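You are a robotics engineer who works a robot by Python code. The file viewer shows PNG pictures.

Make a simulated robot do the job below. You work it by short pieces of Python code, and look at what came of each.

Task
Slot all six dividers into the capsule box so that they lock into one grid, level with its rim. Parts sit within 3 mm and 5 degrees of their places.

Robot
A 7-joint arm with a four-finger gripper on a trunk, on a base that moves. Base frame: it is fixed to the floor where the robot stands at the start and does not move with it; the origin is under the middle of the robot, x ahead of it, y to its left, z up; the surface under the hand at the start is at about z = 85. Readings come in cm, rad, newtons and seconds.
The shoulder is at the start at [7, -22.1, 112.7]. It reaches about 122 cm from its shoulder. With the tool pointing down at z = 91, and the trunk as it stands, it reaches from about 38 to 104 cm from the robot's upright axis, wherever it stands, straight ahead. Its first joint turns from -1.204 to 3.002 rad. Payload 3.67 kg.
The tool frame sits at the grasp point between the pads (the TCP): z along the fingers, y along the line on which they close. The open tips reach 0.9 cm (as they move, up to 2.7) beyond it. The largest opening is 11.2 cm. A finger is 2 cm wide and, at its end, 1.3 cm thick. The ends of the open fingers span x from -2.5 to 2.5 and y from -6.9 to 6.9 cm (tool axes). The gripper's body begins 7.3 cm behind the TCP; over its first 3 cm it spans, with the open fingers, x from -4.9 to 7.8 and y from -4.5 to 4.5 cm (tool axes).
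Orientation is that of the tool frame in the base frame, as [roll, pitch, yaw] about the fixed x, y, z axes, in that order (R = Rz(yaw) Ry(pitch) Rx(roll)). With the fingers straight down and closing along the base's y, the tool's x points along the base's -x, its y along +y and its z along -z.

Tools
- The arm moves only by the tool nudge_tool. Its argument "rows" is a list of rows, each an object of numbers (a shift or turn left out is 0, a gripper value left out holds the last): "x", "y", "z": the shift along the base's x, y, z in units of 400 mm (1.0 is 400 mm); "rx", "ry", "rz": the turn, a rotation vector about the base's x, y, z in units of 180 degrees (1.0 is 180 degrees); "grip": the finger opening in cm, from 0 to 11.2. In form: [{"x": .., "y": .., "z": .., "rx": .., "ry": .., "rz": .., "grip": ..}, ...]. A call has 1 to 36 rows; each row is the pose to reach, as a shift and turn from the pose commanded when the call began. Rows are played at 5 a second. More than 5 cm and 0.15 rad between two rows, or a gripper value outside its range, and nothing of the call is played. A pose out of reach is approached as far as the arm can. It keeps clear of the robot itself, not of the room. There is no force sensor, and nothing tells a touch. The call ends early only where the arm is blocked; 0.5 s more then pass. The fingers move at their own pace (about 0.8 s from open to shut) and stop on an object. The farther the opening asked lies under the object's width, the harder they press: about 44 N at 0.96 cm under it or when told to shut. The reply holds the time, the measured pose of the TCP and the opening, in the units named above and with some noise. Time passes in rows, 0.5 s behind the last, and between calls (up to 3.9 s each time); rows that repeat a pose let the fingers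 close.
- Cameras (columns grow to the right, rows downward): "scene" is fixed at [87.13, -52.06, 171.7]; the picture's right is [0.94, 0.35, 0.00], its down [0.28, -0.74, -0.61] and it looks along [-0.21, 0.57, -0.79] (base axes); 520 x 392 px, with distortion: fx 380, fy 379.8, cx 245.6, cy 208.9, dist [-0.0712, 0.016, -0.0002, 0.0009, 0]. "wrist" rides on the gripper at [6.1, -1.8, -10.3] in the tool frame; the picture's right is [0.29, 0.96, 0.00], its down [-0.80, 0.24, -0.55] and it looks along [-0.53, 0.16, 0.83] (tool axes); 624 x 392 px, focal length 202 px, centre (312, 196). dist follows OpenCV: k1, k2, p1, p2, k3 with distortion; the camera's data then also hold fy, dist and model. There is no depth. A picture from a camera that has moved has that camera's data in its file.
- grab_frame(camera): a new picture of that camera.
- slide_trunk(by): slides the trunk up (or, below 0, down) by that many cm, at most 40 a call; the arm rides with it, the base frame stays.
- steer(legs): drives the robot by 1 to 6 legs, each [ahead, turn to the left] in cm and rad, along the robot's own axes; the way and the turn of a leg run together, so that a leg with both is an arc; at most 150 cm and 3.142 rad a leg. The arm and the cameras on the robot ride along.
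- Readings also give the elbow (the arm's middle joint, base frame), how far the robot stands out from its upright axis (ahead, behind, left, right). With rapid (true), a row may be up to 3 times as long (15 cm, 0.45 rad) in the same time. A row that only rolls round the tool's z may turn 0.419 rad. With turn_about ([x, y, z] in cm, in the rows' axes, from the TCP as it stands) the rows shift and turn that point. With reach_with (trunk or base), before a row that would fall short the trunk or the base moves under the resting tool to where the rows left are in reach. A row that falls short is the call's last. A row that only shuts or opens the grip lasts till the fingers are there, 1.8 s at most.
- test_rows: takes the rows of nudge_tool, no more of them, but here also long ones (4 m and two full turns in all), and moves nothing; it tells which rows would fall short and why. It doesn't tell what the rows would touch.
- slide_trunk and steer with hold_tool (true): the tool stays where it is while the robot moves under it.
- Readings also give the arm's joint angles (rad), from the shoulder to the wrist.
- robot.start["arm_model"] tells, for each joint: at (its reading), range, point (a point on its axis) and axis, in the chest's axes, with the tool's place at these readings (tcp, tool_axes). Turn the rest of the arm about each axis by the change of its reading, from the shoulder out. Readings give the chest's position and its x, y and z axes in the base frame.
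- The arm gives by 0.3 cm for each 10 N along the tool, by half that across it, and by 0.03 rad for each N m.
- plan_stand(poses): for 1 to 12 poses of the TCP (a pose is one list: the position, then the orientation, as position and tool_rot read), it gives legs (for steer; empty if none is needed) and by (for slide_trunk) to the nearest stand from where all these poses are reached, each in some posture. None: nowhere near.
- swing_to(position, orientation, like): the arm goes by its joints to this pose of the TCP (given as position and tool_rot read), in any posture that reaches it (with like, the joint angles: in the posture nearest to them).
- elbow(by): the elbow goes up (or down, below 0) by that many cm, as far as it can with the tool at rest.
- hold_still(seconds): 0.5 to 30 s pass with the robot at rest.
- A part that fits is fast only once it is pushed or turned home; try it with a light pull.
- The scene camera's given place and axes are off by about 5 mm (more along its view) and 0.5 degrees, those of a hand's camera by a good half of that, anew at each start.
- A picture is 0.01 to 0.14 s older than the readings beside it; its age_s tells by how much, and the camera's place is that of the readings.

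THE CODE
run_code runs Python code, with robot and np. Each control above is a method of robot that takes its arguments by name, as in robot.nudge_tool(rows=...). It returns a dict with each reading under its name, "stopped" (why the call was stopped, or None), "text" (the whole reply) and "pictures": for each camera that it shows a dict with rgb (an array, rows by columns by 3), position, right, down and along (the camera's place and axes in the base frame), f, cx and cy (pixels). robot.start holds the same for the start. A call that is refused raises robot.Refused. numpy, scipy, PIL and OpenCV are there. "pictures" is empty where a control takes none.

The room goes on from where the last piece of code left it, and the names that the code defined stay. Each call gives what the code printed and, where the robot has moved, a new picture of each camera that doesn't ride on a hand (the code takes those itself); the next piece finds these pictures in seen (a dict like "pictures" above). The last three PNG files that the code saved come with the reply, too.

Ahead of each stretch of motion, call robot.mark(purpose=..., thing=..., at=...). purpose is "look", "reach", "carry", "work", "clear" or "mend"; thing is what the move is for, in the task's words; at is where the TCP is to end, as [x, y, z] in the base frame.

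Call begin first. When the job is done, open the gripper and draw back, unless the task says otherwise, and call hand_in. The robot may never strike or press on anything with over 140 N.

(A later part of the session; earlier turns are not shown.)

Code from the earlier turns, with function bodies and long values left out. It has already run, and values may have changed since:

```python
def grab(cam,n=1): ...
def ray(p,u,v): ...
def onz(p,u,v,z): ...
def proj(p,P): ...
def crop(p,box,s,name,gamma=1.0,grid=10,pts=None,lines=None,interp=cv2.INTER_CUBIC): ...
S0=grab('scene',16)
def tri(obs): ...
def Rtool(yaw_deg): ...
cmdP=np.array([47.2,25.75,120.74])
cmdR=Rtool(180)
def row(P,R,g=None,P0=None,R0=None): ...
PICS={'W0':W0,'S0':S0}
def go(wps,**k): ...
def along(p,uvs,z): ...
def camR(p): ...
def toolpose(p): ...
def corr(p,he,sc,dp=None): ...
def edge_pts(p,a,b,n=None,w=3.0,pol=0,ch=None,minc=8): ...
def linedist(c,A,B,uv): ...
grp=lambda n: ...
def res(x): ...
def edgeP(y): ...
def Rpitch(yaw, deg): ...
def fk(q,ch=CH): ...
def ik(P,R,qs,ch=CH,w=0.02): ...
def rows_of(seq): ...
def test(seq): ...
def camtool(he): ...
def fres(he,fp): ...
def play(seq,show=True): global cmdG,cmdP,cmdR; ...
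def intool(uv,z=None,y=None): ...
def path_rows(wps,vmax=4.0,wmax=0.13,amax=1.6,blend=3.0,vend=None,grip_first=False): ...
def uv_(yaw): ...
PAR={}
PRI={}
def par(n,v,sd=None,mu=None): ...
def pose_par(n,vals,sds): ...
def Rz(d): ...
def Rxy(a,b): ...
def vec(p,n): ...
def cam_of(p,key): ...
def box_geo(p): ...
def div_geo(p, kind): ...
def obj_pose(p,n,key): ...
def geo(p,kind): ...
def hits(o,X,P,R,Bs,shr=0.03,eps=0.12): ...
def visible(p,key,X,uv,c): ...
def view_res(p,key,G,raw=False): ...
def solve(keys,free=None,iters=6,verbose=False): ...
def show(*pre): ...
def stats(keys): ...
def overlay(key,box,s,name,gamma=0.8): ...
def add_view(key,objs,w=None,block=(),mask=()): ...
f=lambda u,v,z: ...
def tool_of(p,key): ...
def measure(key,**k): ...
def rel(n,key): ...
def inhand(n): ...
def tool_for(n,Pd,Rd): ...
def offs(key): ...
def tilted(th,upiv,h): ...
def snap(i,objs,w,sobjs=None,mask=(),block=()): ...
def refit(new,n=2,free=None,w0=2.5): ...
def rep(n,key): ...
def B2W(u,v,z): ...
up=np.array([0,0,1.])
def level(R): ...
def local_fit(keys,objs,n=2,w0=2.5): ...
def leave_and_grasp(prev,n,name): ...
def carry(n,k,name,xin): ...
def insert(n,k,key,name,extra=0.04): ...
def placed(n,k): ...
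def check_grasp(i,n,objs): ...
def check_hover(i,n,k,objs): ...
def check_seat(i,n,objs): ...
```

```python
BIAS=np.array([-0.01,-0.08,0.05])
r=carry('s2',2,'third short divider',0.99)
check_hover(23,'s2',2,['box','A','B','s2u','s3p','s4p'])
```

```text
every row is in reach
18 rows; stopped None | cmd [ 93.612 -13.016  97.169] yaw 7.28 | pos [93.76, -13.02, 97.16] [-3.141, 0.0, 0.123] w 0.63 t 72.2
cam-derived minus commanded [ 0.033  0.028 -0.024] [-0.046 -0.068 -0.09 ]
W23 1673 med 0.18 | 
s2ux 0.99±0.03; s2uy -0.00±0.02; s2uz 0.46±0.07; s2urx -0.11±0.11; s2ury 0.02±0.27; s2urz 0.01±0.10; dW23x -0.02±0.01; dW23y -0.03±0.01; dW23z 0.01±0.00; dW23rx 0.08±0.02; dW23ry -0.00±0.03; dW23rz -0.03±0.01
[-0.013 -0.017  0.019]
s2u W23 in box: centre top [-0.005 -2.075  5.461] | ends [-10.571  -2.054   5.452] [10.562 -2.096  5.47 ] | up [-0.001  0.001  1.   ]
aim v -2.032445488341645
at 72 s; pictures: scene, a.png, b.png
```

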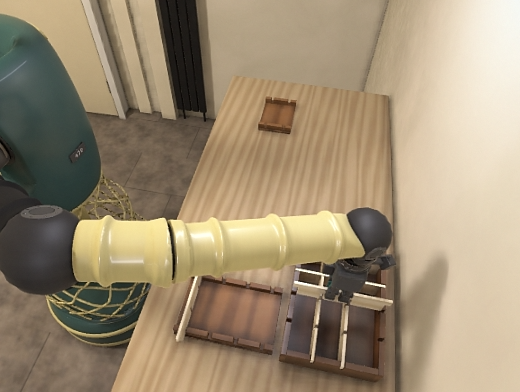

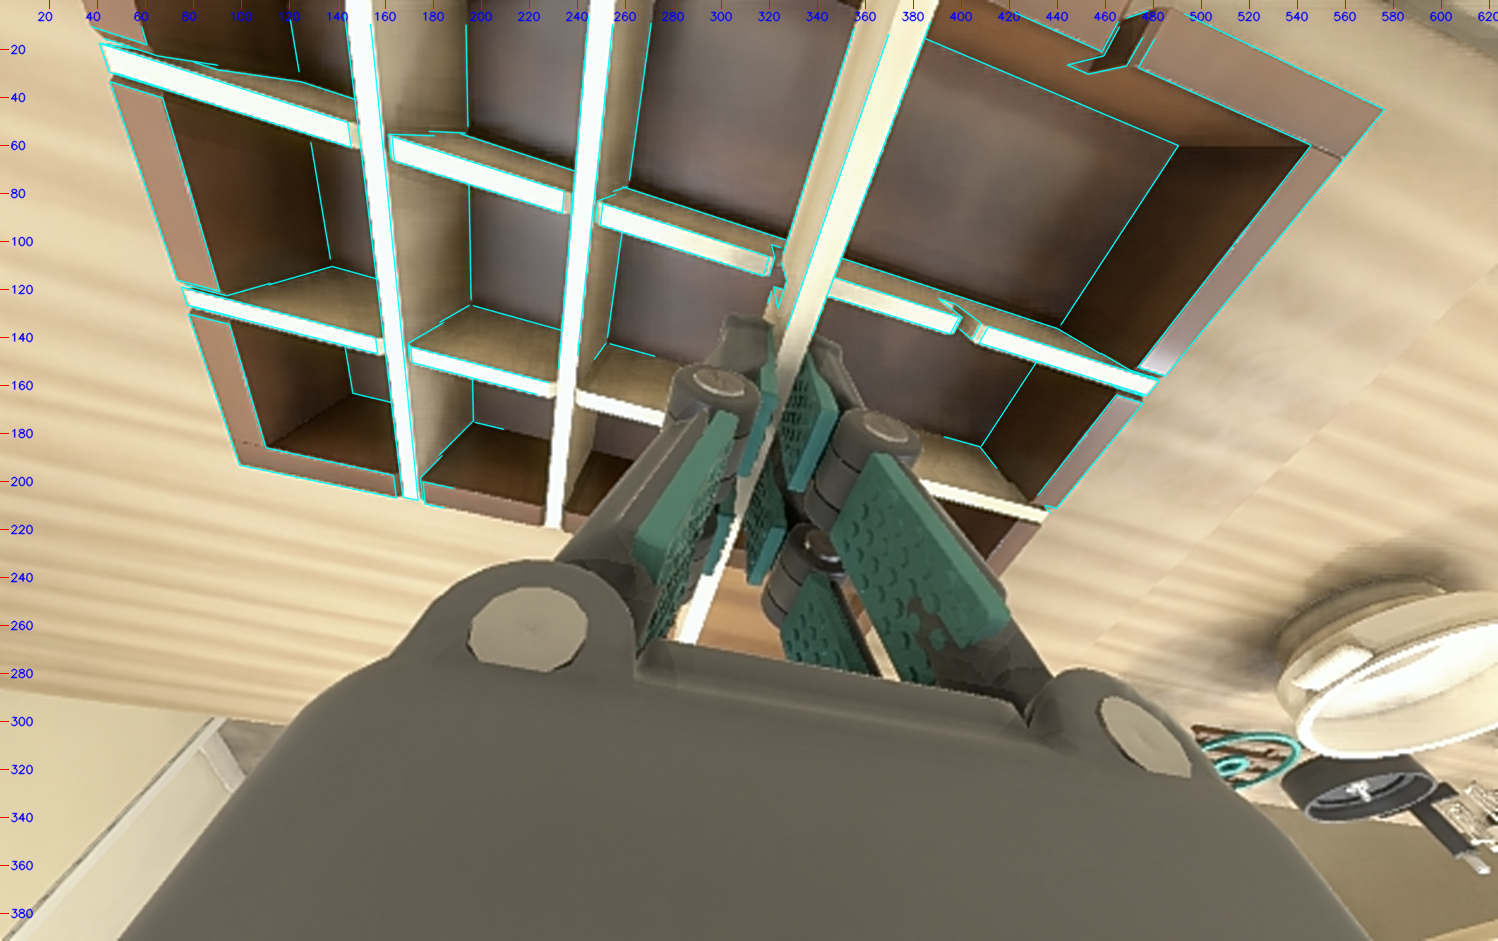

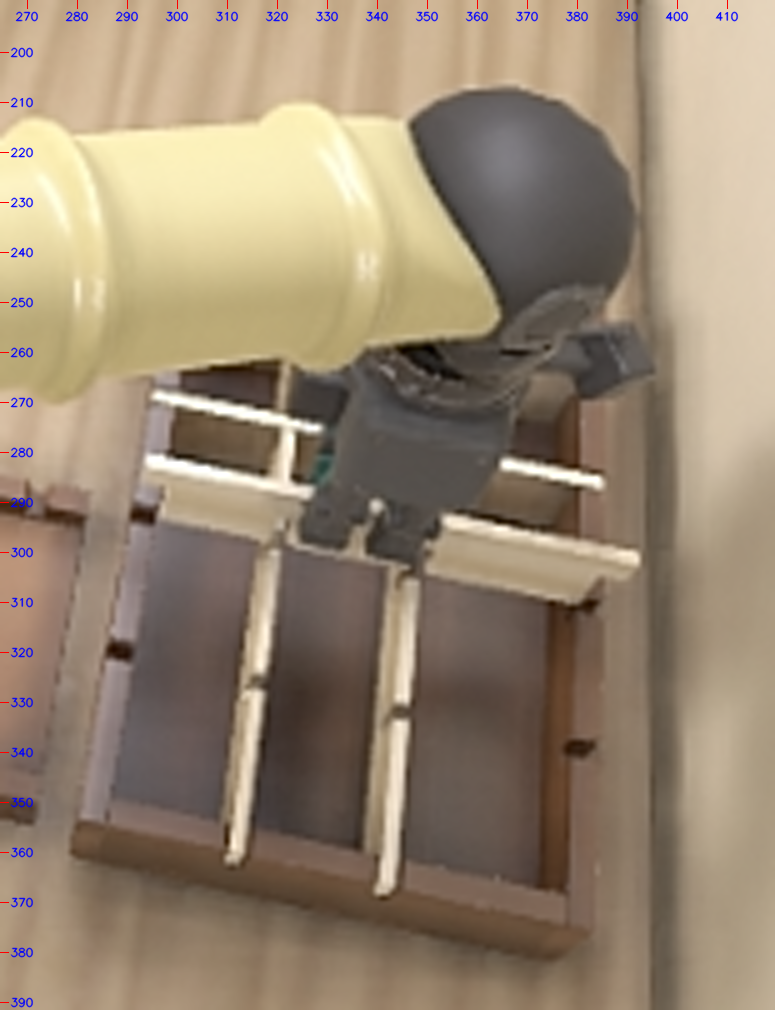

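```python
r=insert('s2',2,'W23','third short divider')
check_seat(24,'s2',['box','A','B','s2u','s3p','s4p'])
P,R=obj_pose(PAR,'s1',None); G=P-0.9*R[:,0]+up*0.45
print(test([(cmdP+up*5,cmdR),(G+up*6.5,Rtool(PAR['s1rz'])),(G,Rtool(PAR['s1rz'])),(G+up*8,Rtool(PAR['s1rz'])),(B2W(-0.9,PAR['nv1'],8),Rtool(7.3)),(B2W(-0.9,PAR['nv1'],0.45),Rtool(7.3))]))
```

```text
correction 0.004627203299793737 0.052877533249344744 0.1130337670898669 5.501225429080045
9 rows; stopped None | cmd [ 93.61  -12.963  91.668] yaw 7.37 | pos [93.73, -12.88, 91.56] [3.14, 0.0, 0.126] w 0.63 t 74.3
cam-derived minus commanded [ 0.006  0.049 -0.097] [ 0.027 -0.075 -0.187]
W24 1735 med 0.21 | 
[-0.011 -0.047  0.05 ]
s2u W24 in box: centre top [ 0.001 -1.991 -0.07 ] | ends [-10.565  -1.987  -0.084] [10.568 -1.994 -0.056] | up [-0.001  0.     1.   ]
every row is in reach
at 74 s; pictures: scene, a.png, b.png
```

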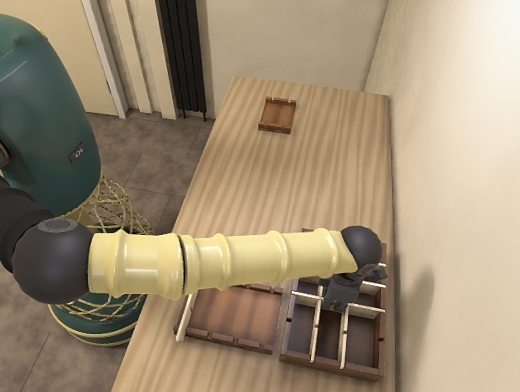

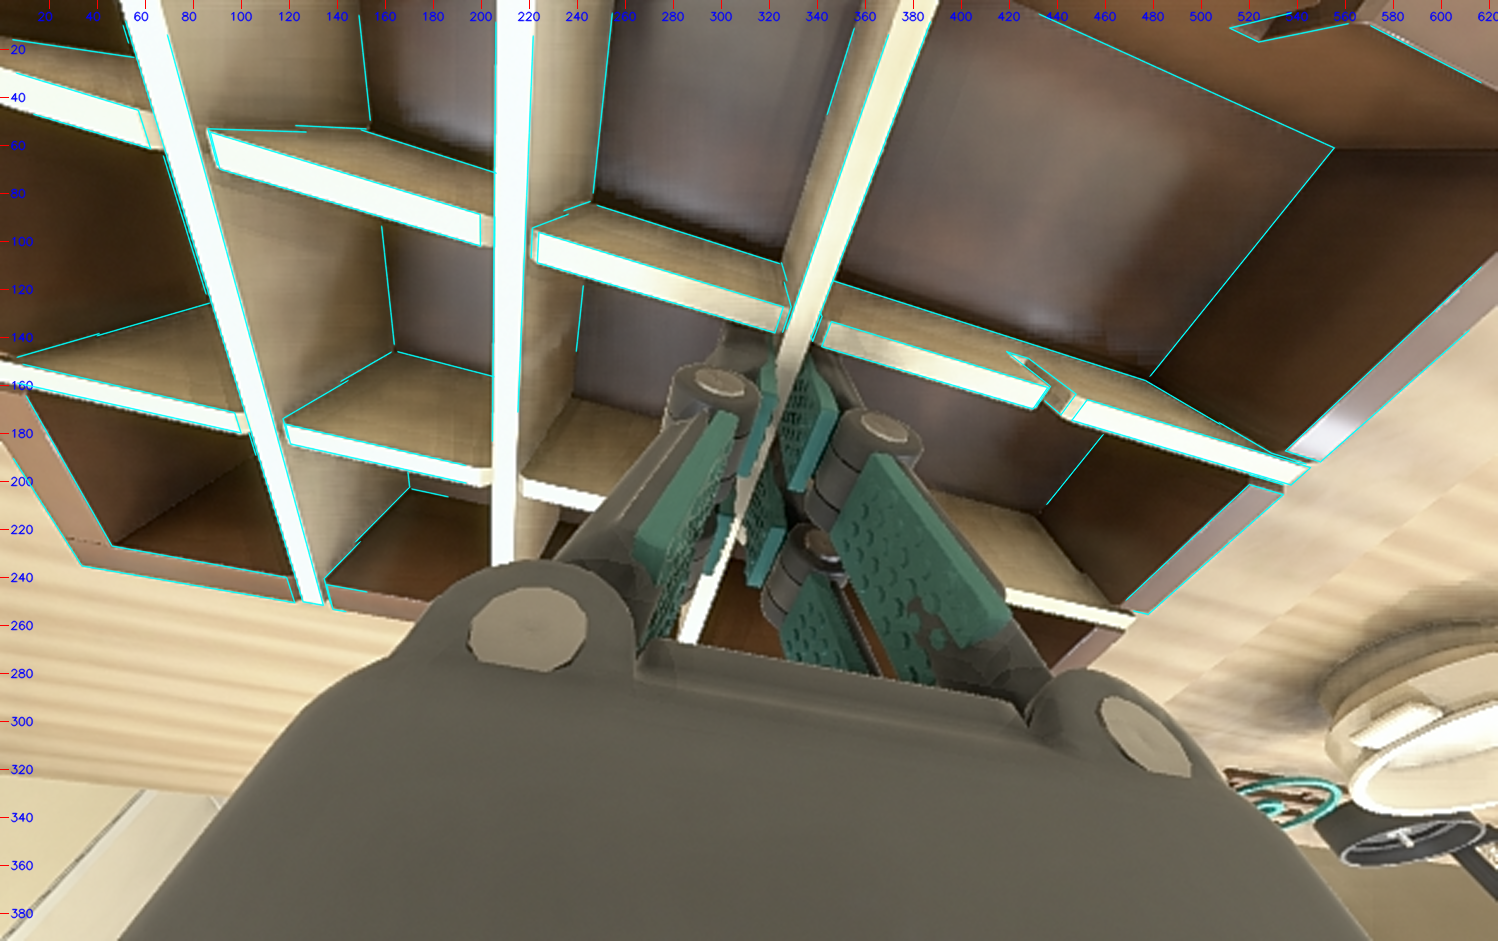

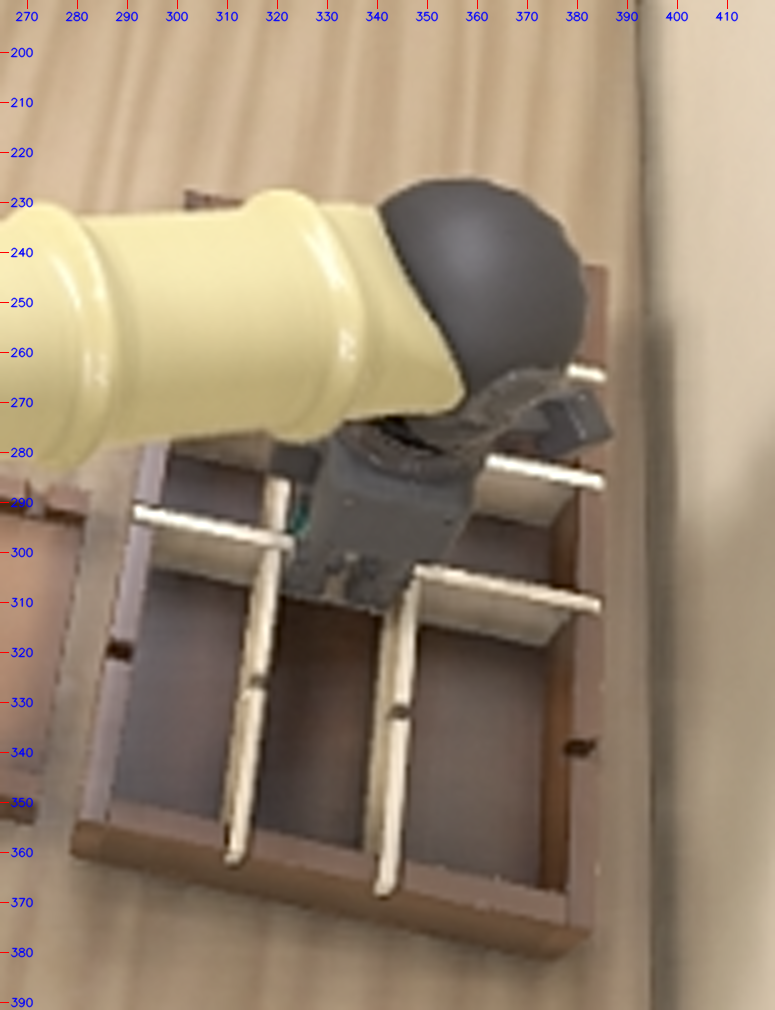

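```python
placed('s2',2)
BIAS=np.array([-0.04,0.04,0.07])
r=leave_and_grasp('third short divider','s1','fourth short divider')
check_grasp(25,'s1',['box','A','B','s1u','s2p','s3p','s4p'])
```

```text
3 rows; stopped None | cmd [ 93.61  -12.963  94.868] yaw 7.37 | pos [93.77, -12.94, 94.89] [-3.141, 0.0, 0.126] w 2.8 t 75.6
18 rows; stopped None | cmd [ 62.459 -21.56   91.571] yaw -81.72 | pos [62.48, -21.69, 91.64] [3.139, 0.002, -1.423] w 0.63 t 80.1
cam-derived minus commanded [ 0.135 -0.014  0.123] [-0.007  0.083  0.215]
W25 246 med 0.12 | 
s1ux 0.91±0.03; s1uy -0.01±0.02; s1uz 0.59±0.08; s1urx -0.30±0.12; s1ury 0.08±0.28; s1urz -0.12±0.11; dW25x -0.06±0.05; dW25y 0.01±0.05; dW25z -0.03±0.04; dW25rx -0.03±0.07; dW25ry 0.09±0.09; dW25rz 0.07±0.07
[-0.054  0.008 -0.093]
from rack pose [0.929 0.021 0.614]
at 80 s; pictures: scene, a.png
```

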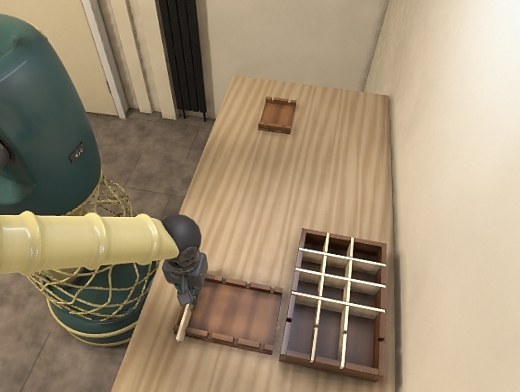

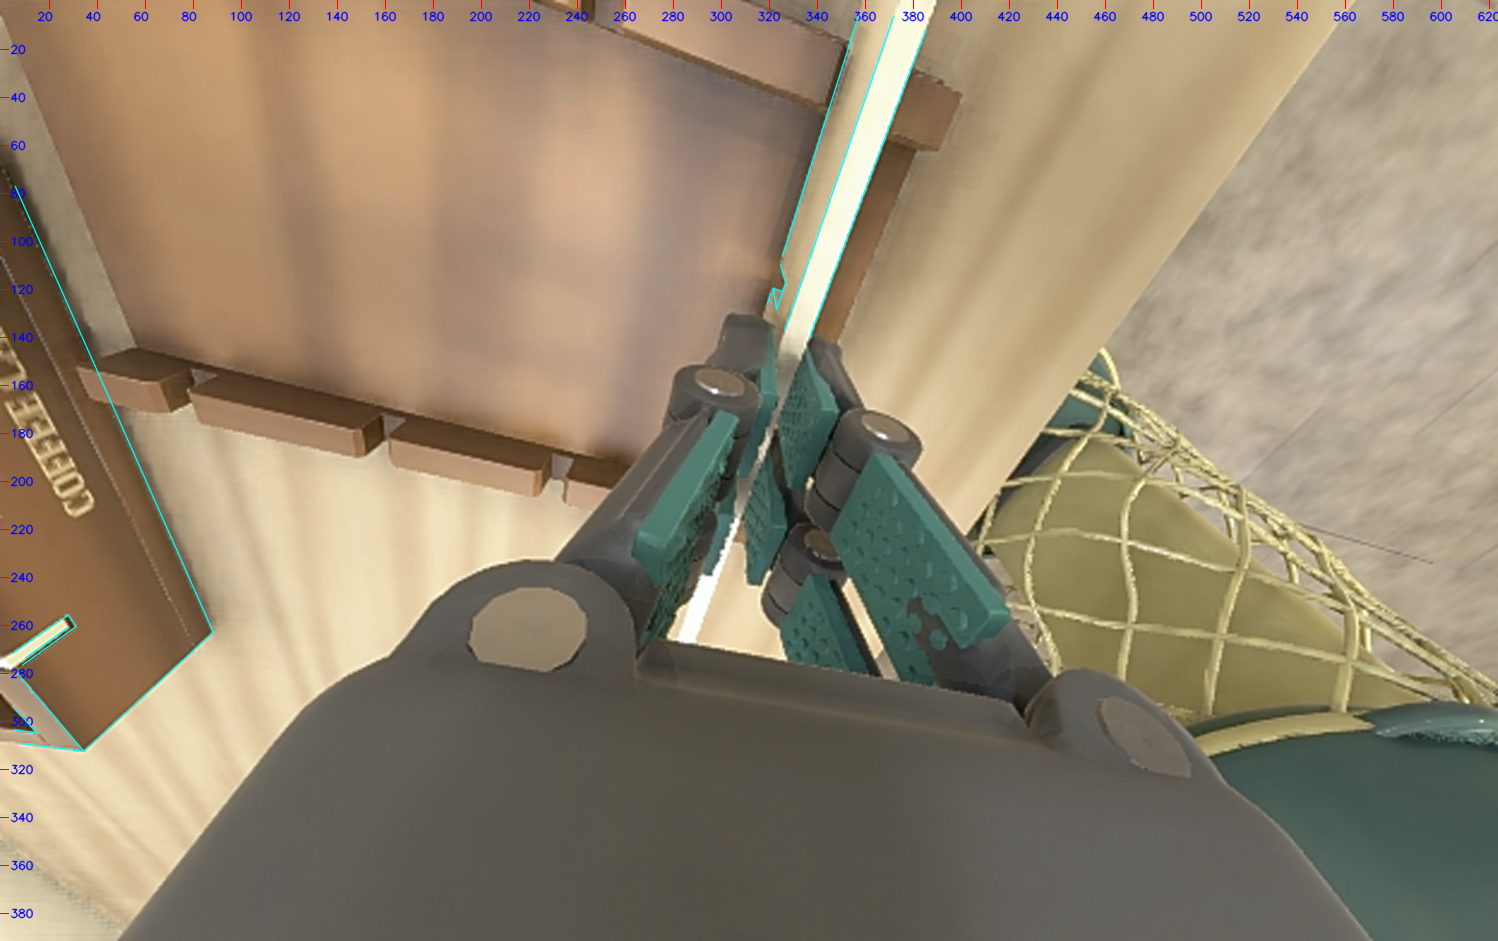

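```python
BIAS=np.array([-0.01,-0.04,0.15]); PRI['s1uz']=(0.6,0.1)
r=carry('s1',1,'fourth short divider',0.92)
check_hover(26,'s1',1,['box','A','B','s1u','s2p','s3p','s4p'])
```

```text
every row is in reach
18 rows; stopped None | cmd [ 94.519 -19.516  97.269] yaw 7.28 | pos [94.61, -19.54, 97.23] [-3.14, 0.003, 0.126] w 0.63 t 84.2
cam-derived minus commanded [ 0.056  0.168 -0.122] [0.122 0.128 0.004]
W26 1663 med 0.17 | 
s1ux 0.91±0.03; s1uy -0.01±0.02; s1uz 0.60±0.07; s1urx -0.05±0.11; s1ury 0.02±0.27; s1urz -0.02±0.10; dW26x -0.00±0.01; dW26y -0.16±0.01; dW26z 0.00±0.00; dW26rx 0.20±0.03; dW26ry 0.03±0.03; dW26rz 0.02±0.01
[-0.048 -0.042  0.125]
s1u W26 in box: centre top [ 0.025 -8.604  5.312] | ends [-10.542  -8.605   5.336] [10.592 -8.603  5.287] | up [ 0.002 -0.005  1.   ]
aim v -8.634180162646675
at 84 s; pictures: scene, a.png, b.png
```

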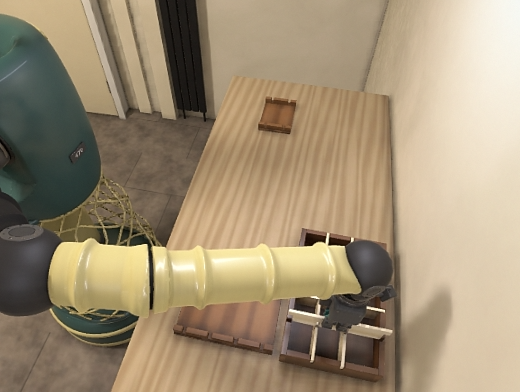

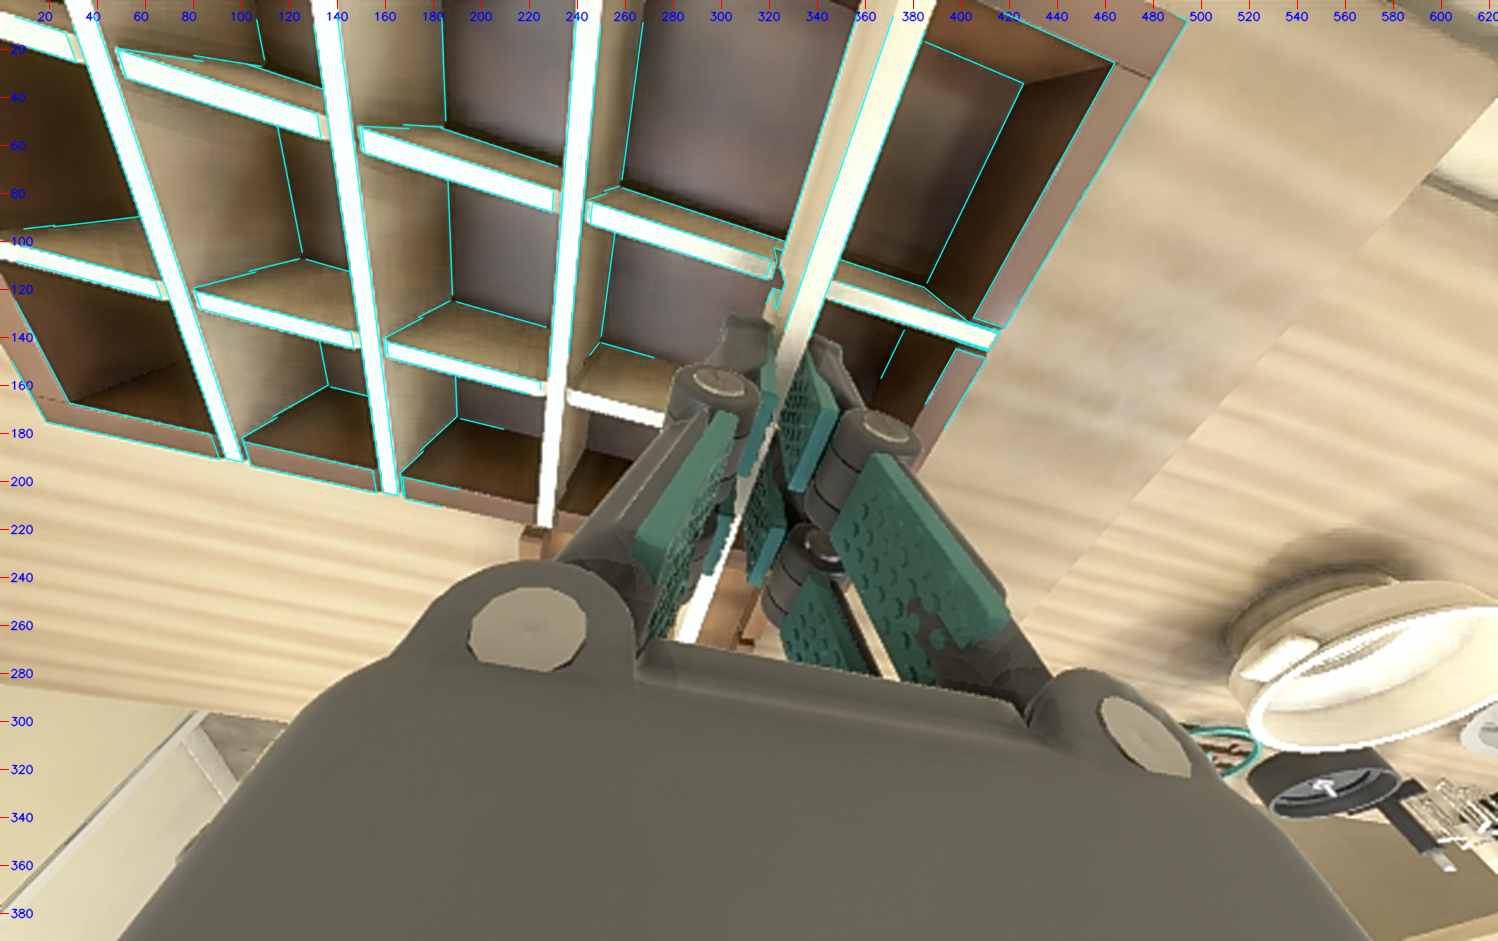

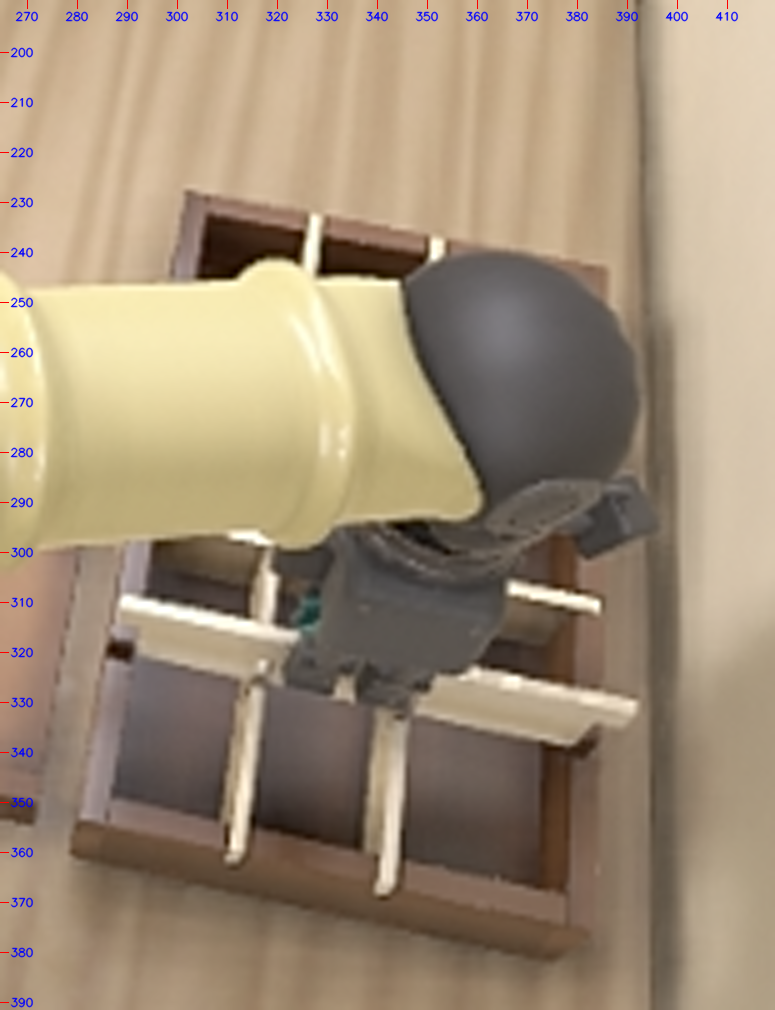

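```python
r=insert('s1',1,'W26','fourth short divider',extra=0.07)
check_seat(27,'s1',['box','A','B','s1u','s2p','s3p','s4p'])
```

```text
correction -0.025250720477663552 -0.020133199215829123 -0.0037839348346504734 5.38178239315733
9 rows; stopped None | cmd [ 94.496 -19.539  91.887] yaw 7.28 | pos [94.54, -19.41, 91.94] [-3.138, 0.001, 0.124] w 0.63 t 86.4
cam-derived minus commanded [-0.129  0.011 -0.042] [0.248 0.064 0.041]
W27 1584 med 0.19 | 
[-0.031 -0.011  0.044]
s1u W27 in box: centre top [-0.02  -8.654  0.012] | ends [-10.587  -8.644   0.031] [10.546 -8.664 -0.007] | up [ 0.002 -0.006  1.   ]
at 86 s; pictures: scene, a.png, b.png
```

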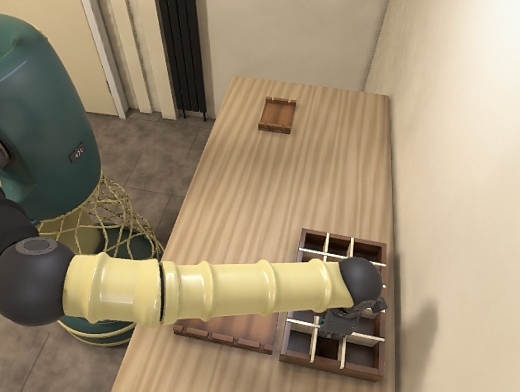

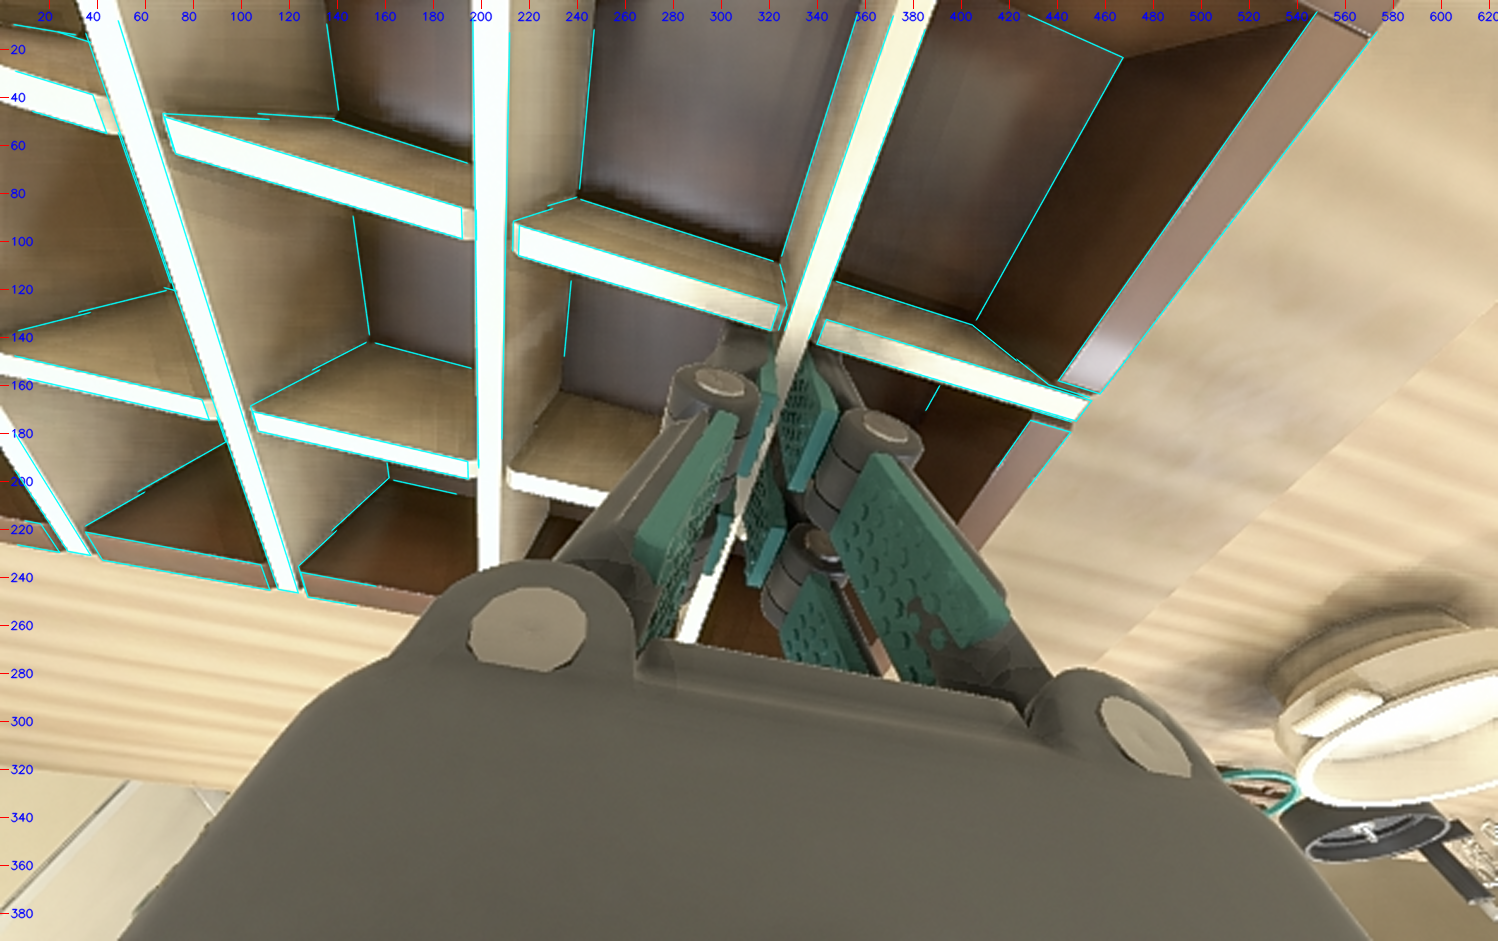

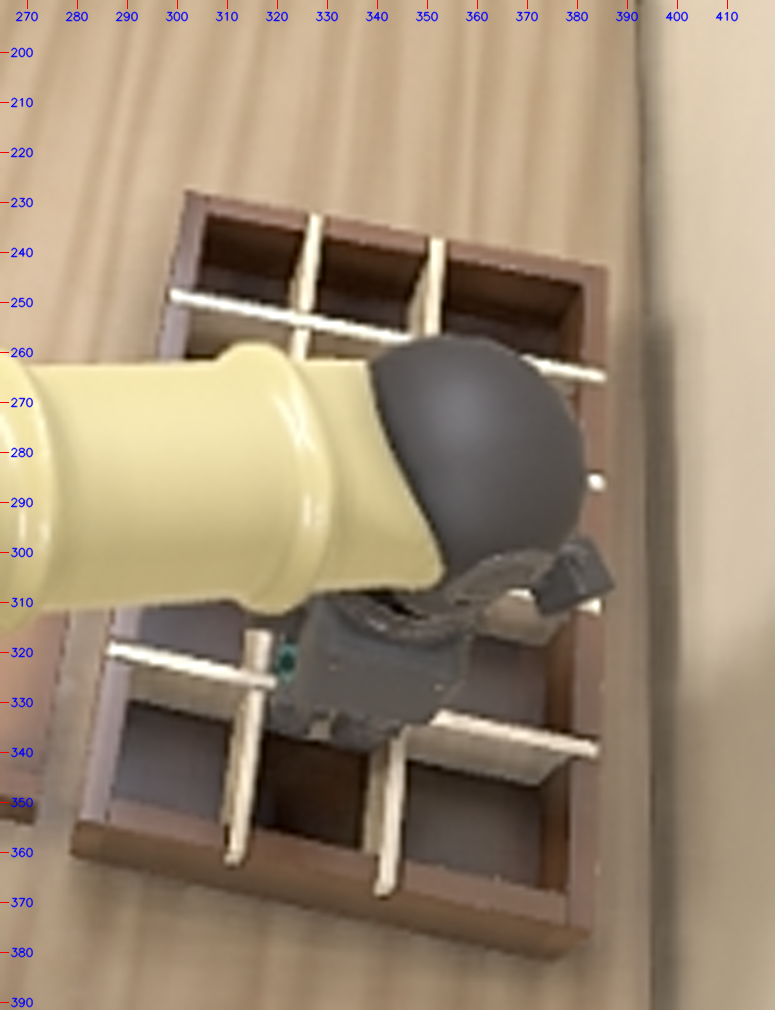

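```python
placed('s1',1)
E=np.array([76,-12,112.])
robot.mark(purpose='clear',thing='fourth short divider',at=E.tolist())
P0=cmdP.copy()
r=play([(P0,cmdR,2.8),(P0+up*1.0,cmdR,2.8),(P0+up*3.2,cmdR,2.8),(P0+up*6.5,cmdR,2.8)]+[(P0+up*6.5+(E-P0-up*6.5)*a+up*3*np.sin(np.pi*a),cmdR,g) for a,g in ((0.1,5),(0.26,8),(0.44,11.2),(0.62,11.2),(0.79,11.2),(0.93,11.2),(1,11.2))])
ALL=['A','B','s1p','s2p','s3p','s4p']
snap(28,['box']+ALL,11.2,['box']+ALL)
for n in ALL:
    for k,sd in (('x',.3),('y',.3),('z',.5),('ry',2),('rz',2)): PRI[n+k]=(PRI[n+k][0],sd)
local_fit(['S28','W27','W26','W24'],ALL,3)
for n in ALL: rep(n,'W28')
crop(PICS['S28'],(265,215,400,392),7,'a.png',0.9); overlay('S28',(265,215,400,392),7,'b.png')
d=np.abs(PICS['S28']['rgb']/PICS['S28']['rgb'][300:,420:].mean()-S0['rgb']/S0['rgb'][300:,420:].mean())
crop(dict(rgb=(PICS['S28']['rgb']+S0['rgb'])/2),(160,70,410,392),3.5,'c.png')
```

```text
11 rows; stopped None | cmd [ 76. -12. 112.] yaw 7.28 | pos [76.18, -12.1, 112.06] [-3.141, 0.001, 0.126] w 11.22 t 89.3
cam-derived minus commanded [-0.055  0.054 -0.005] [ 0.055 -0.028  0.072]
S28 602 med 0.12 | W27 1598 med 0.10 | W26 1657 med 0.09 | W24 1749 med 0.10 | 
A W28 in box: centre top [ 2.172  0.045 -0.033] | ends [  2.186 -16.086  -0.053] [ 2.157 16.176 -0.012] | up [-0.001 -0.001  1.   ]
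B W28 in box: centre top [-4.013  0.047 -0.013] | ends [ -4.001 -16.084   0.005] [-4.026 16.178 -0.03 ] | up [0.007 0.001 1.   ]
s1p W28 in box: centre top [-0.055 -8.619  0.039] | ends [-10.622  -8.598   0.07 ] [10.512 -8.64   0.009] | up [ 0.003 -0.004  1.   ]
s2p W28 in box: centre top [ 0.017 -1.979  0.015] | ends [-10.55   -1.98    0.024] [10.584 -1.979  0.006] | up [ 0.001 -0.004  1.   ]
s3p W28 in box: centre top [ 0.013  4.178 -0.013] | ends [-10.553   4.171  -0.012] [10.58   4.186 -0.014] | up [ 0.    -0.003  1.   ]
s4p W28 in box: centre top [-0.027  9.863  0.009] | ends [-10.593   9.884  -0.03 ] [10.54   9.843  0.048] | up [-0.004 -0.     1.   ]
at 89 s; pictures: scene, a.png, b.png, c.png
```

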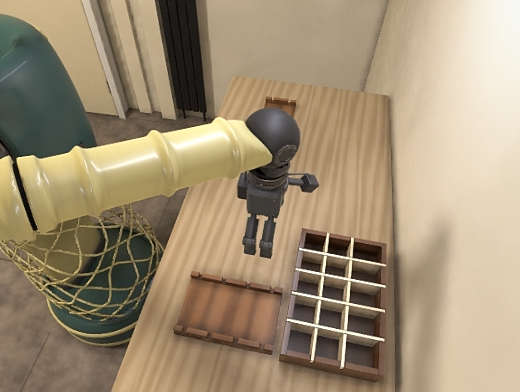

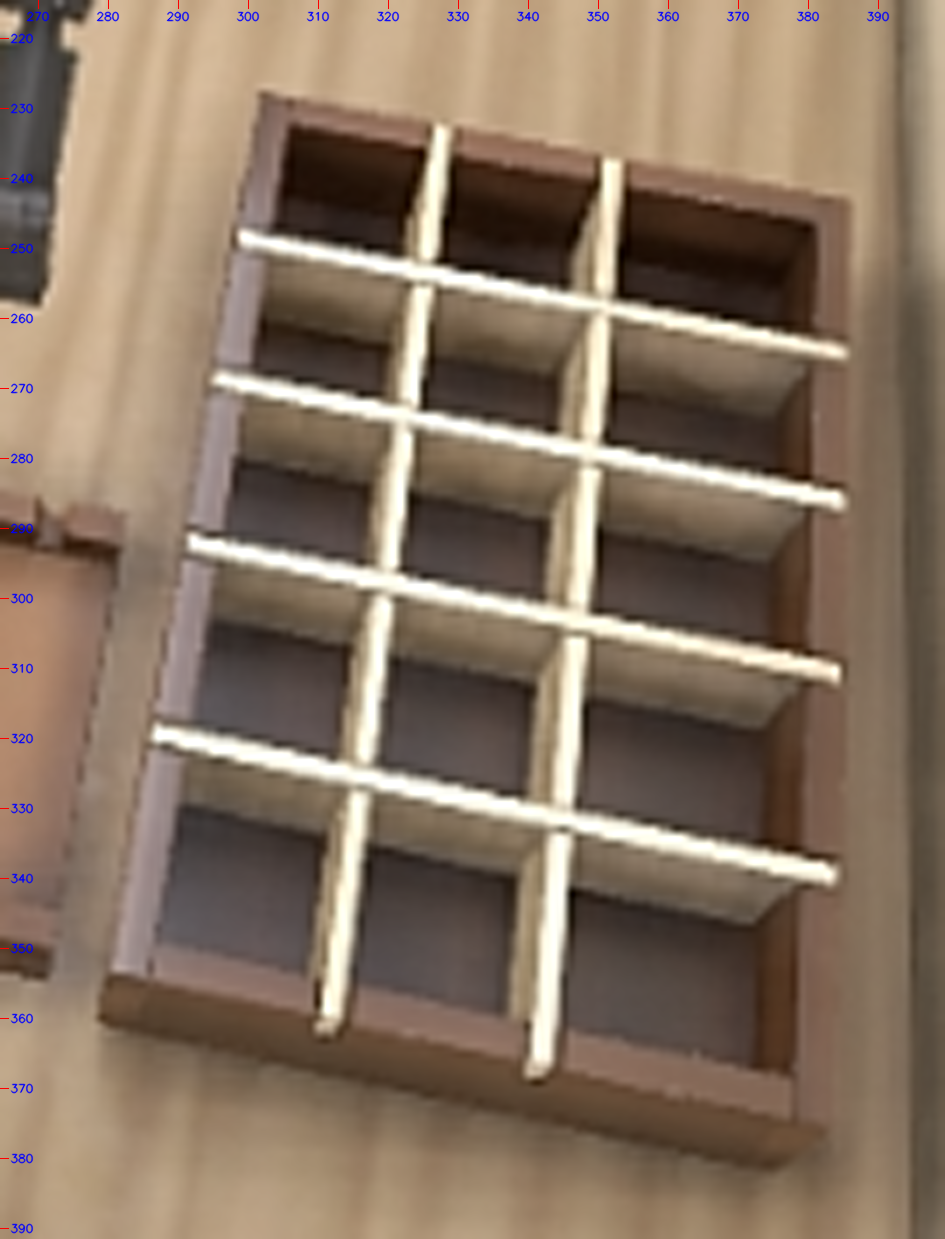

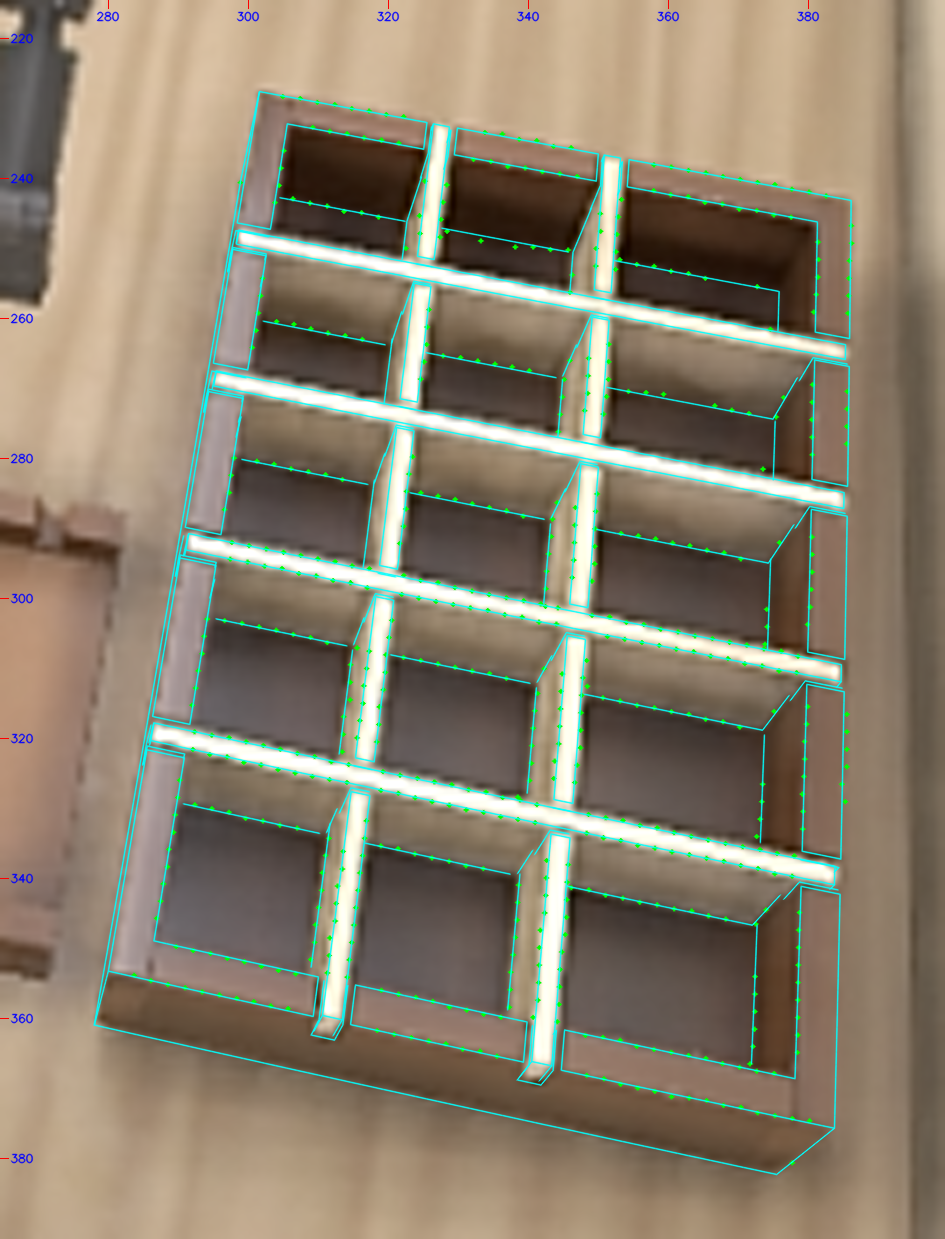

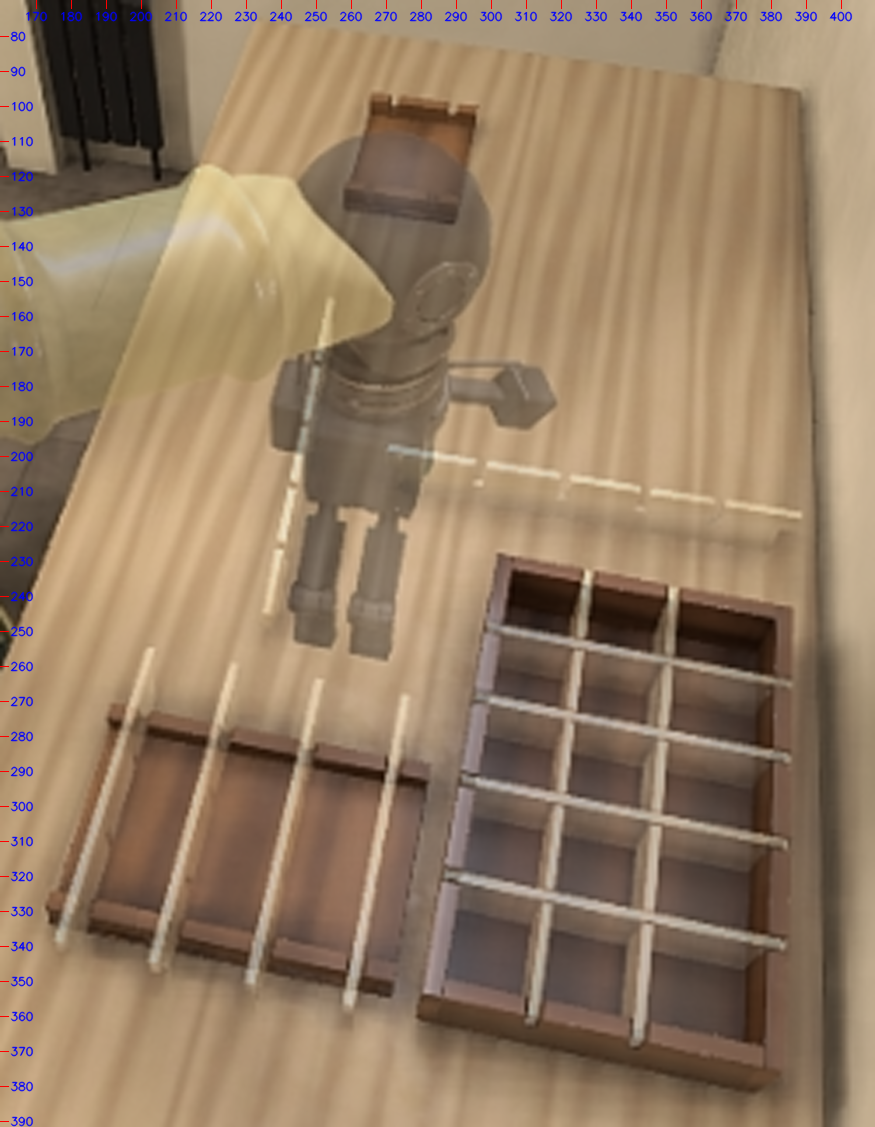

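Request:
hand_in()

```text
Handed in.
```

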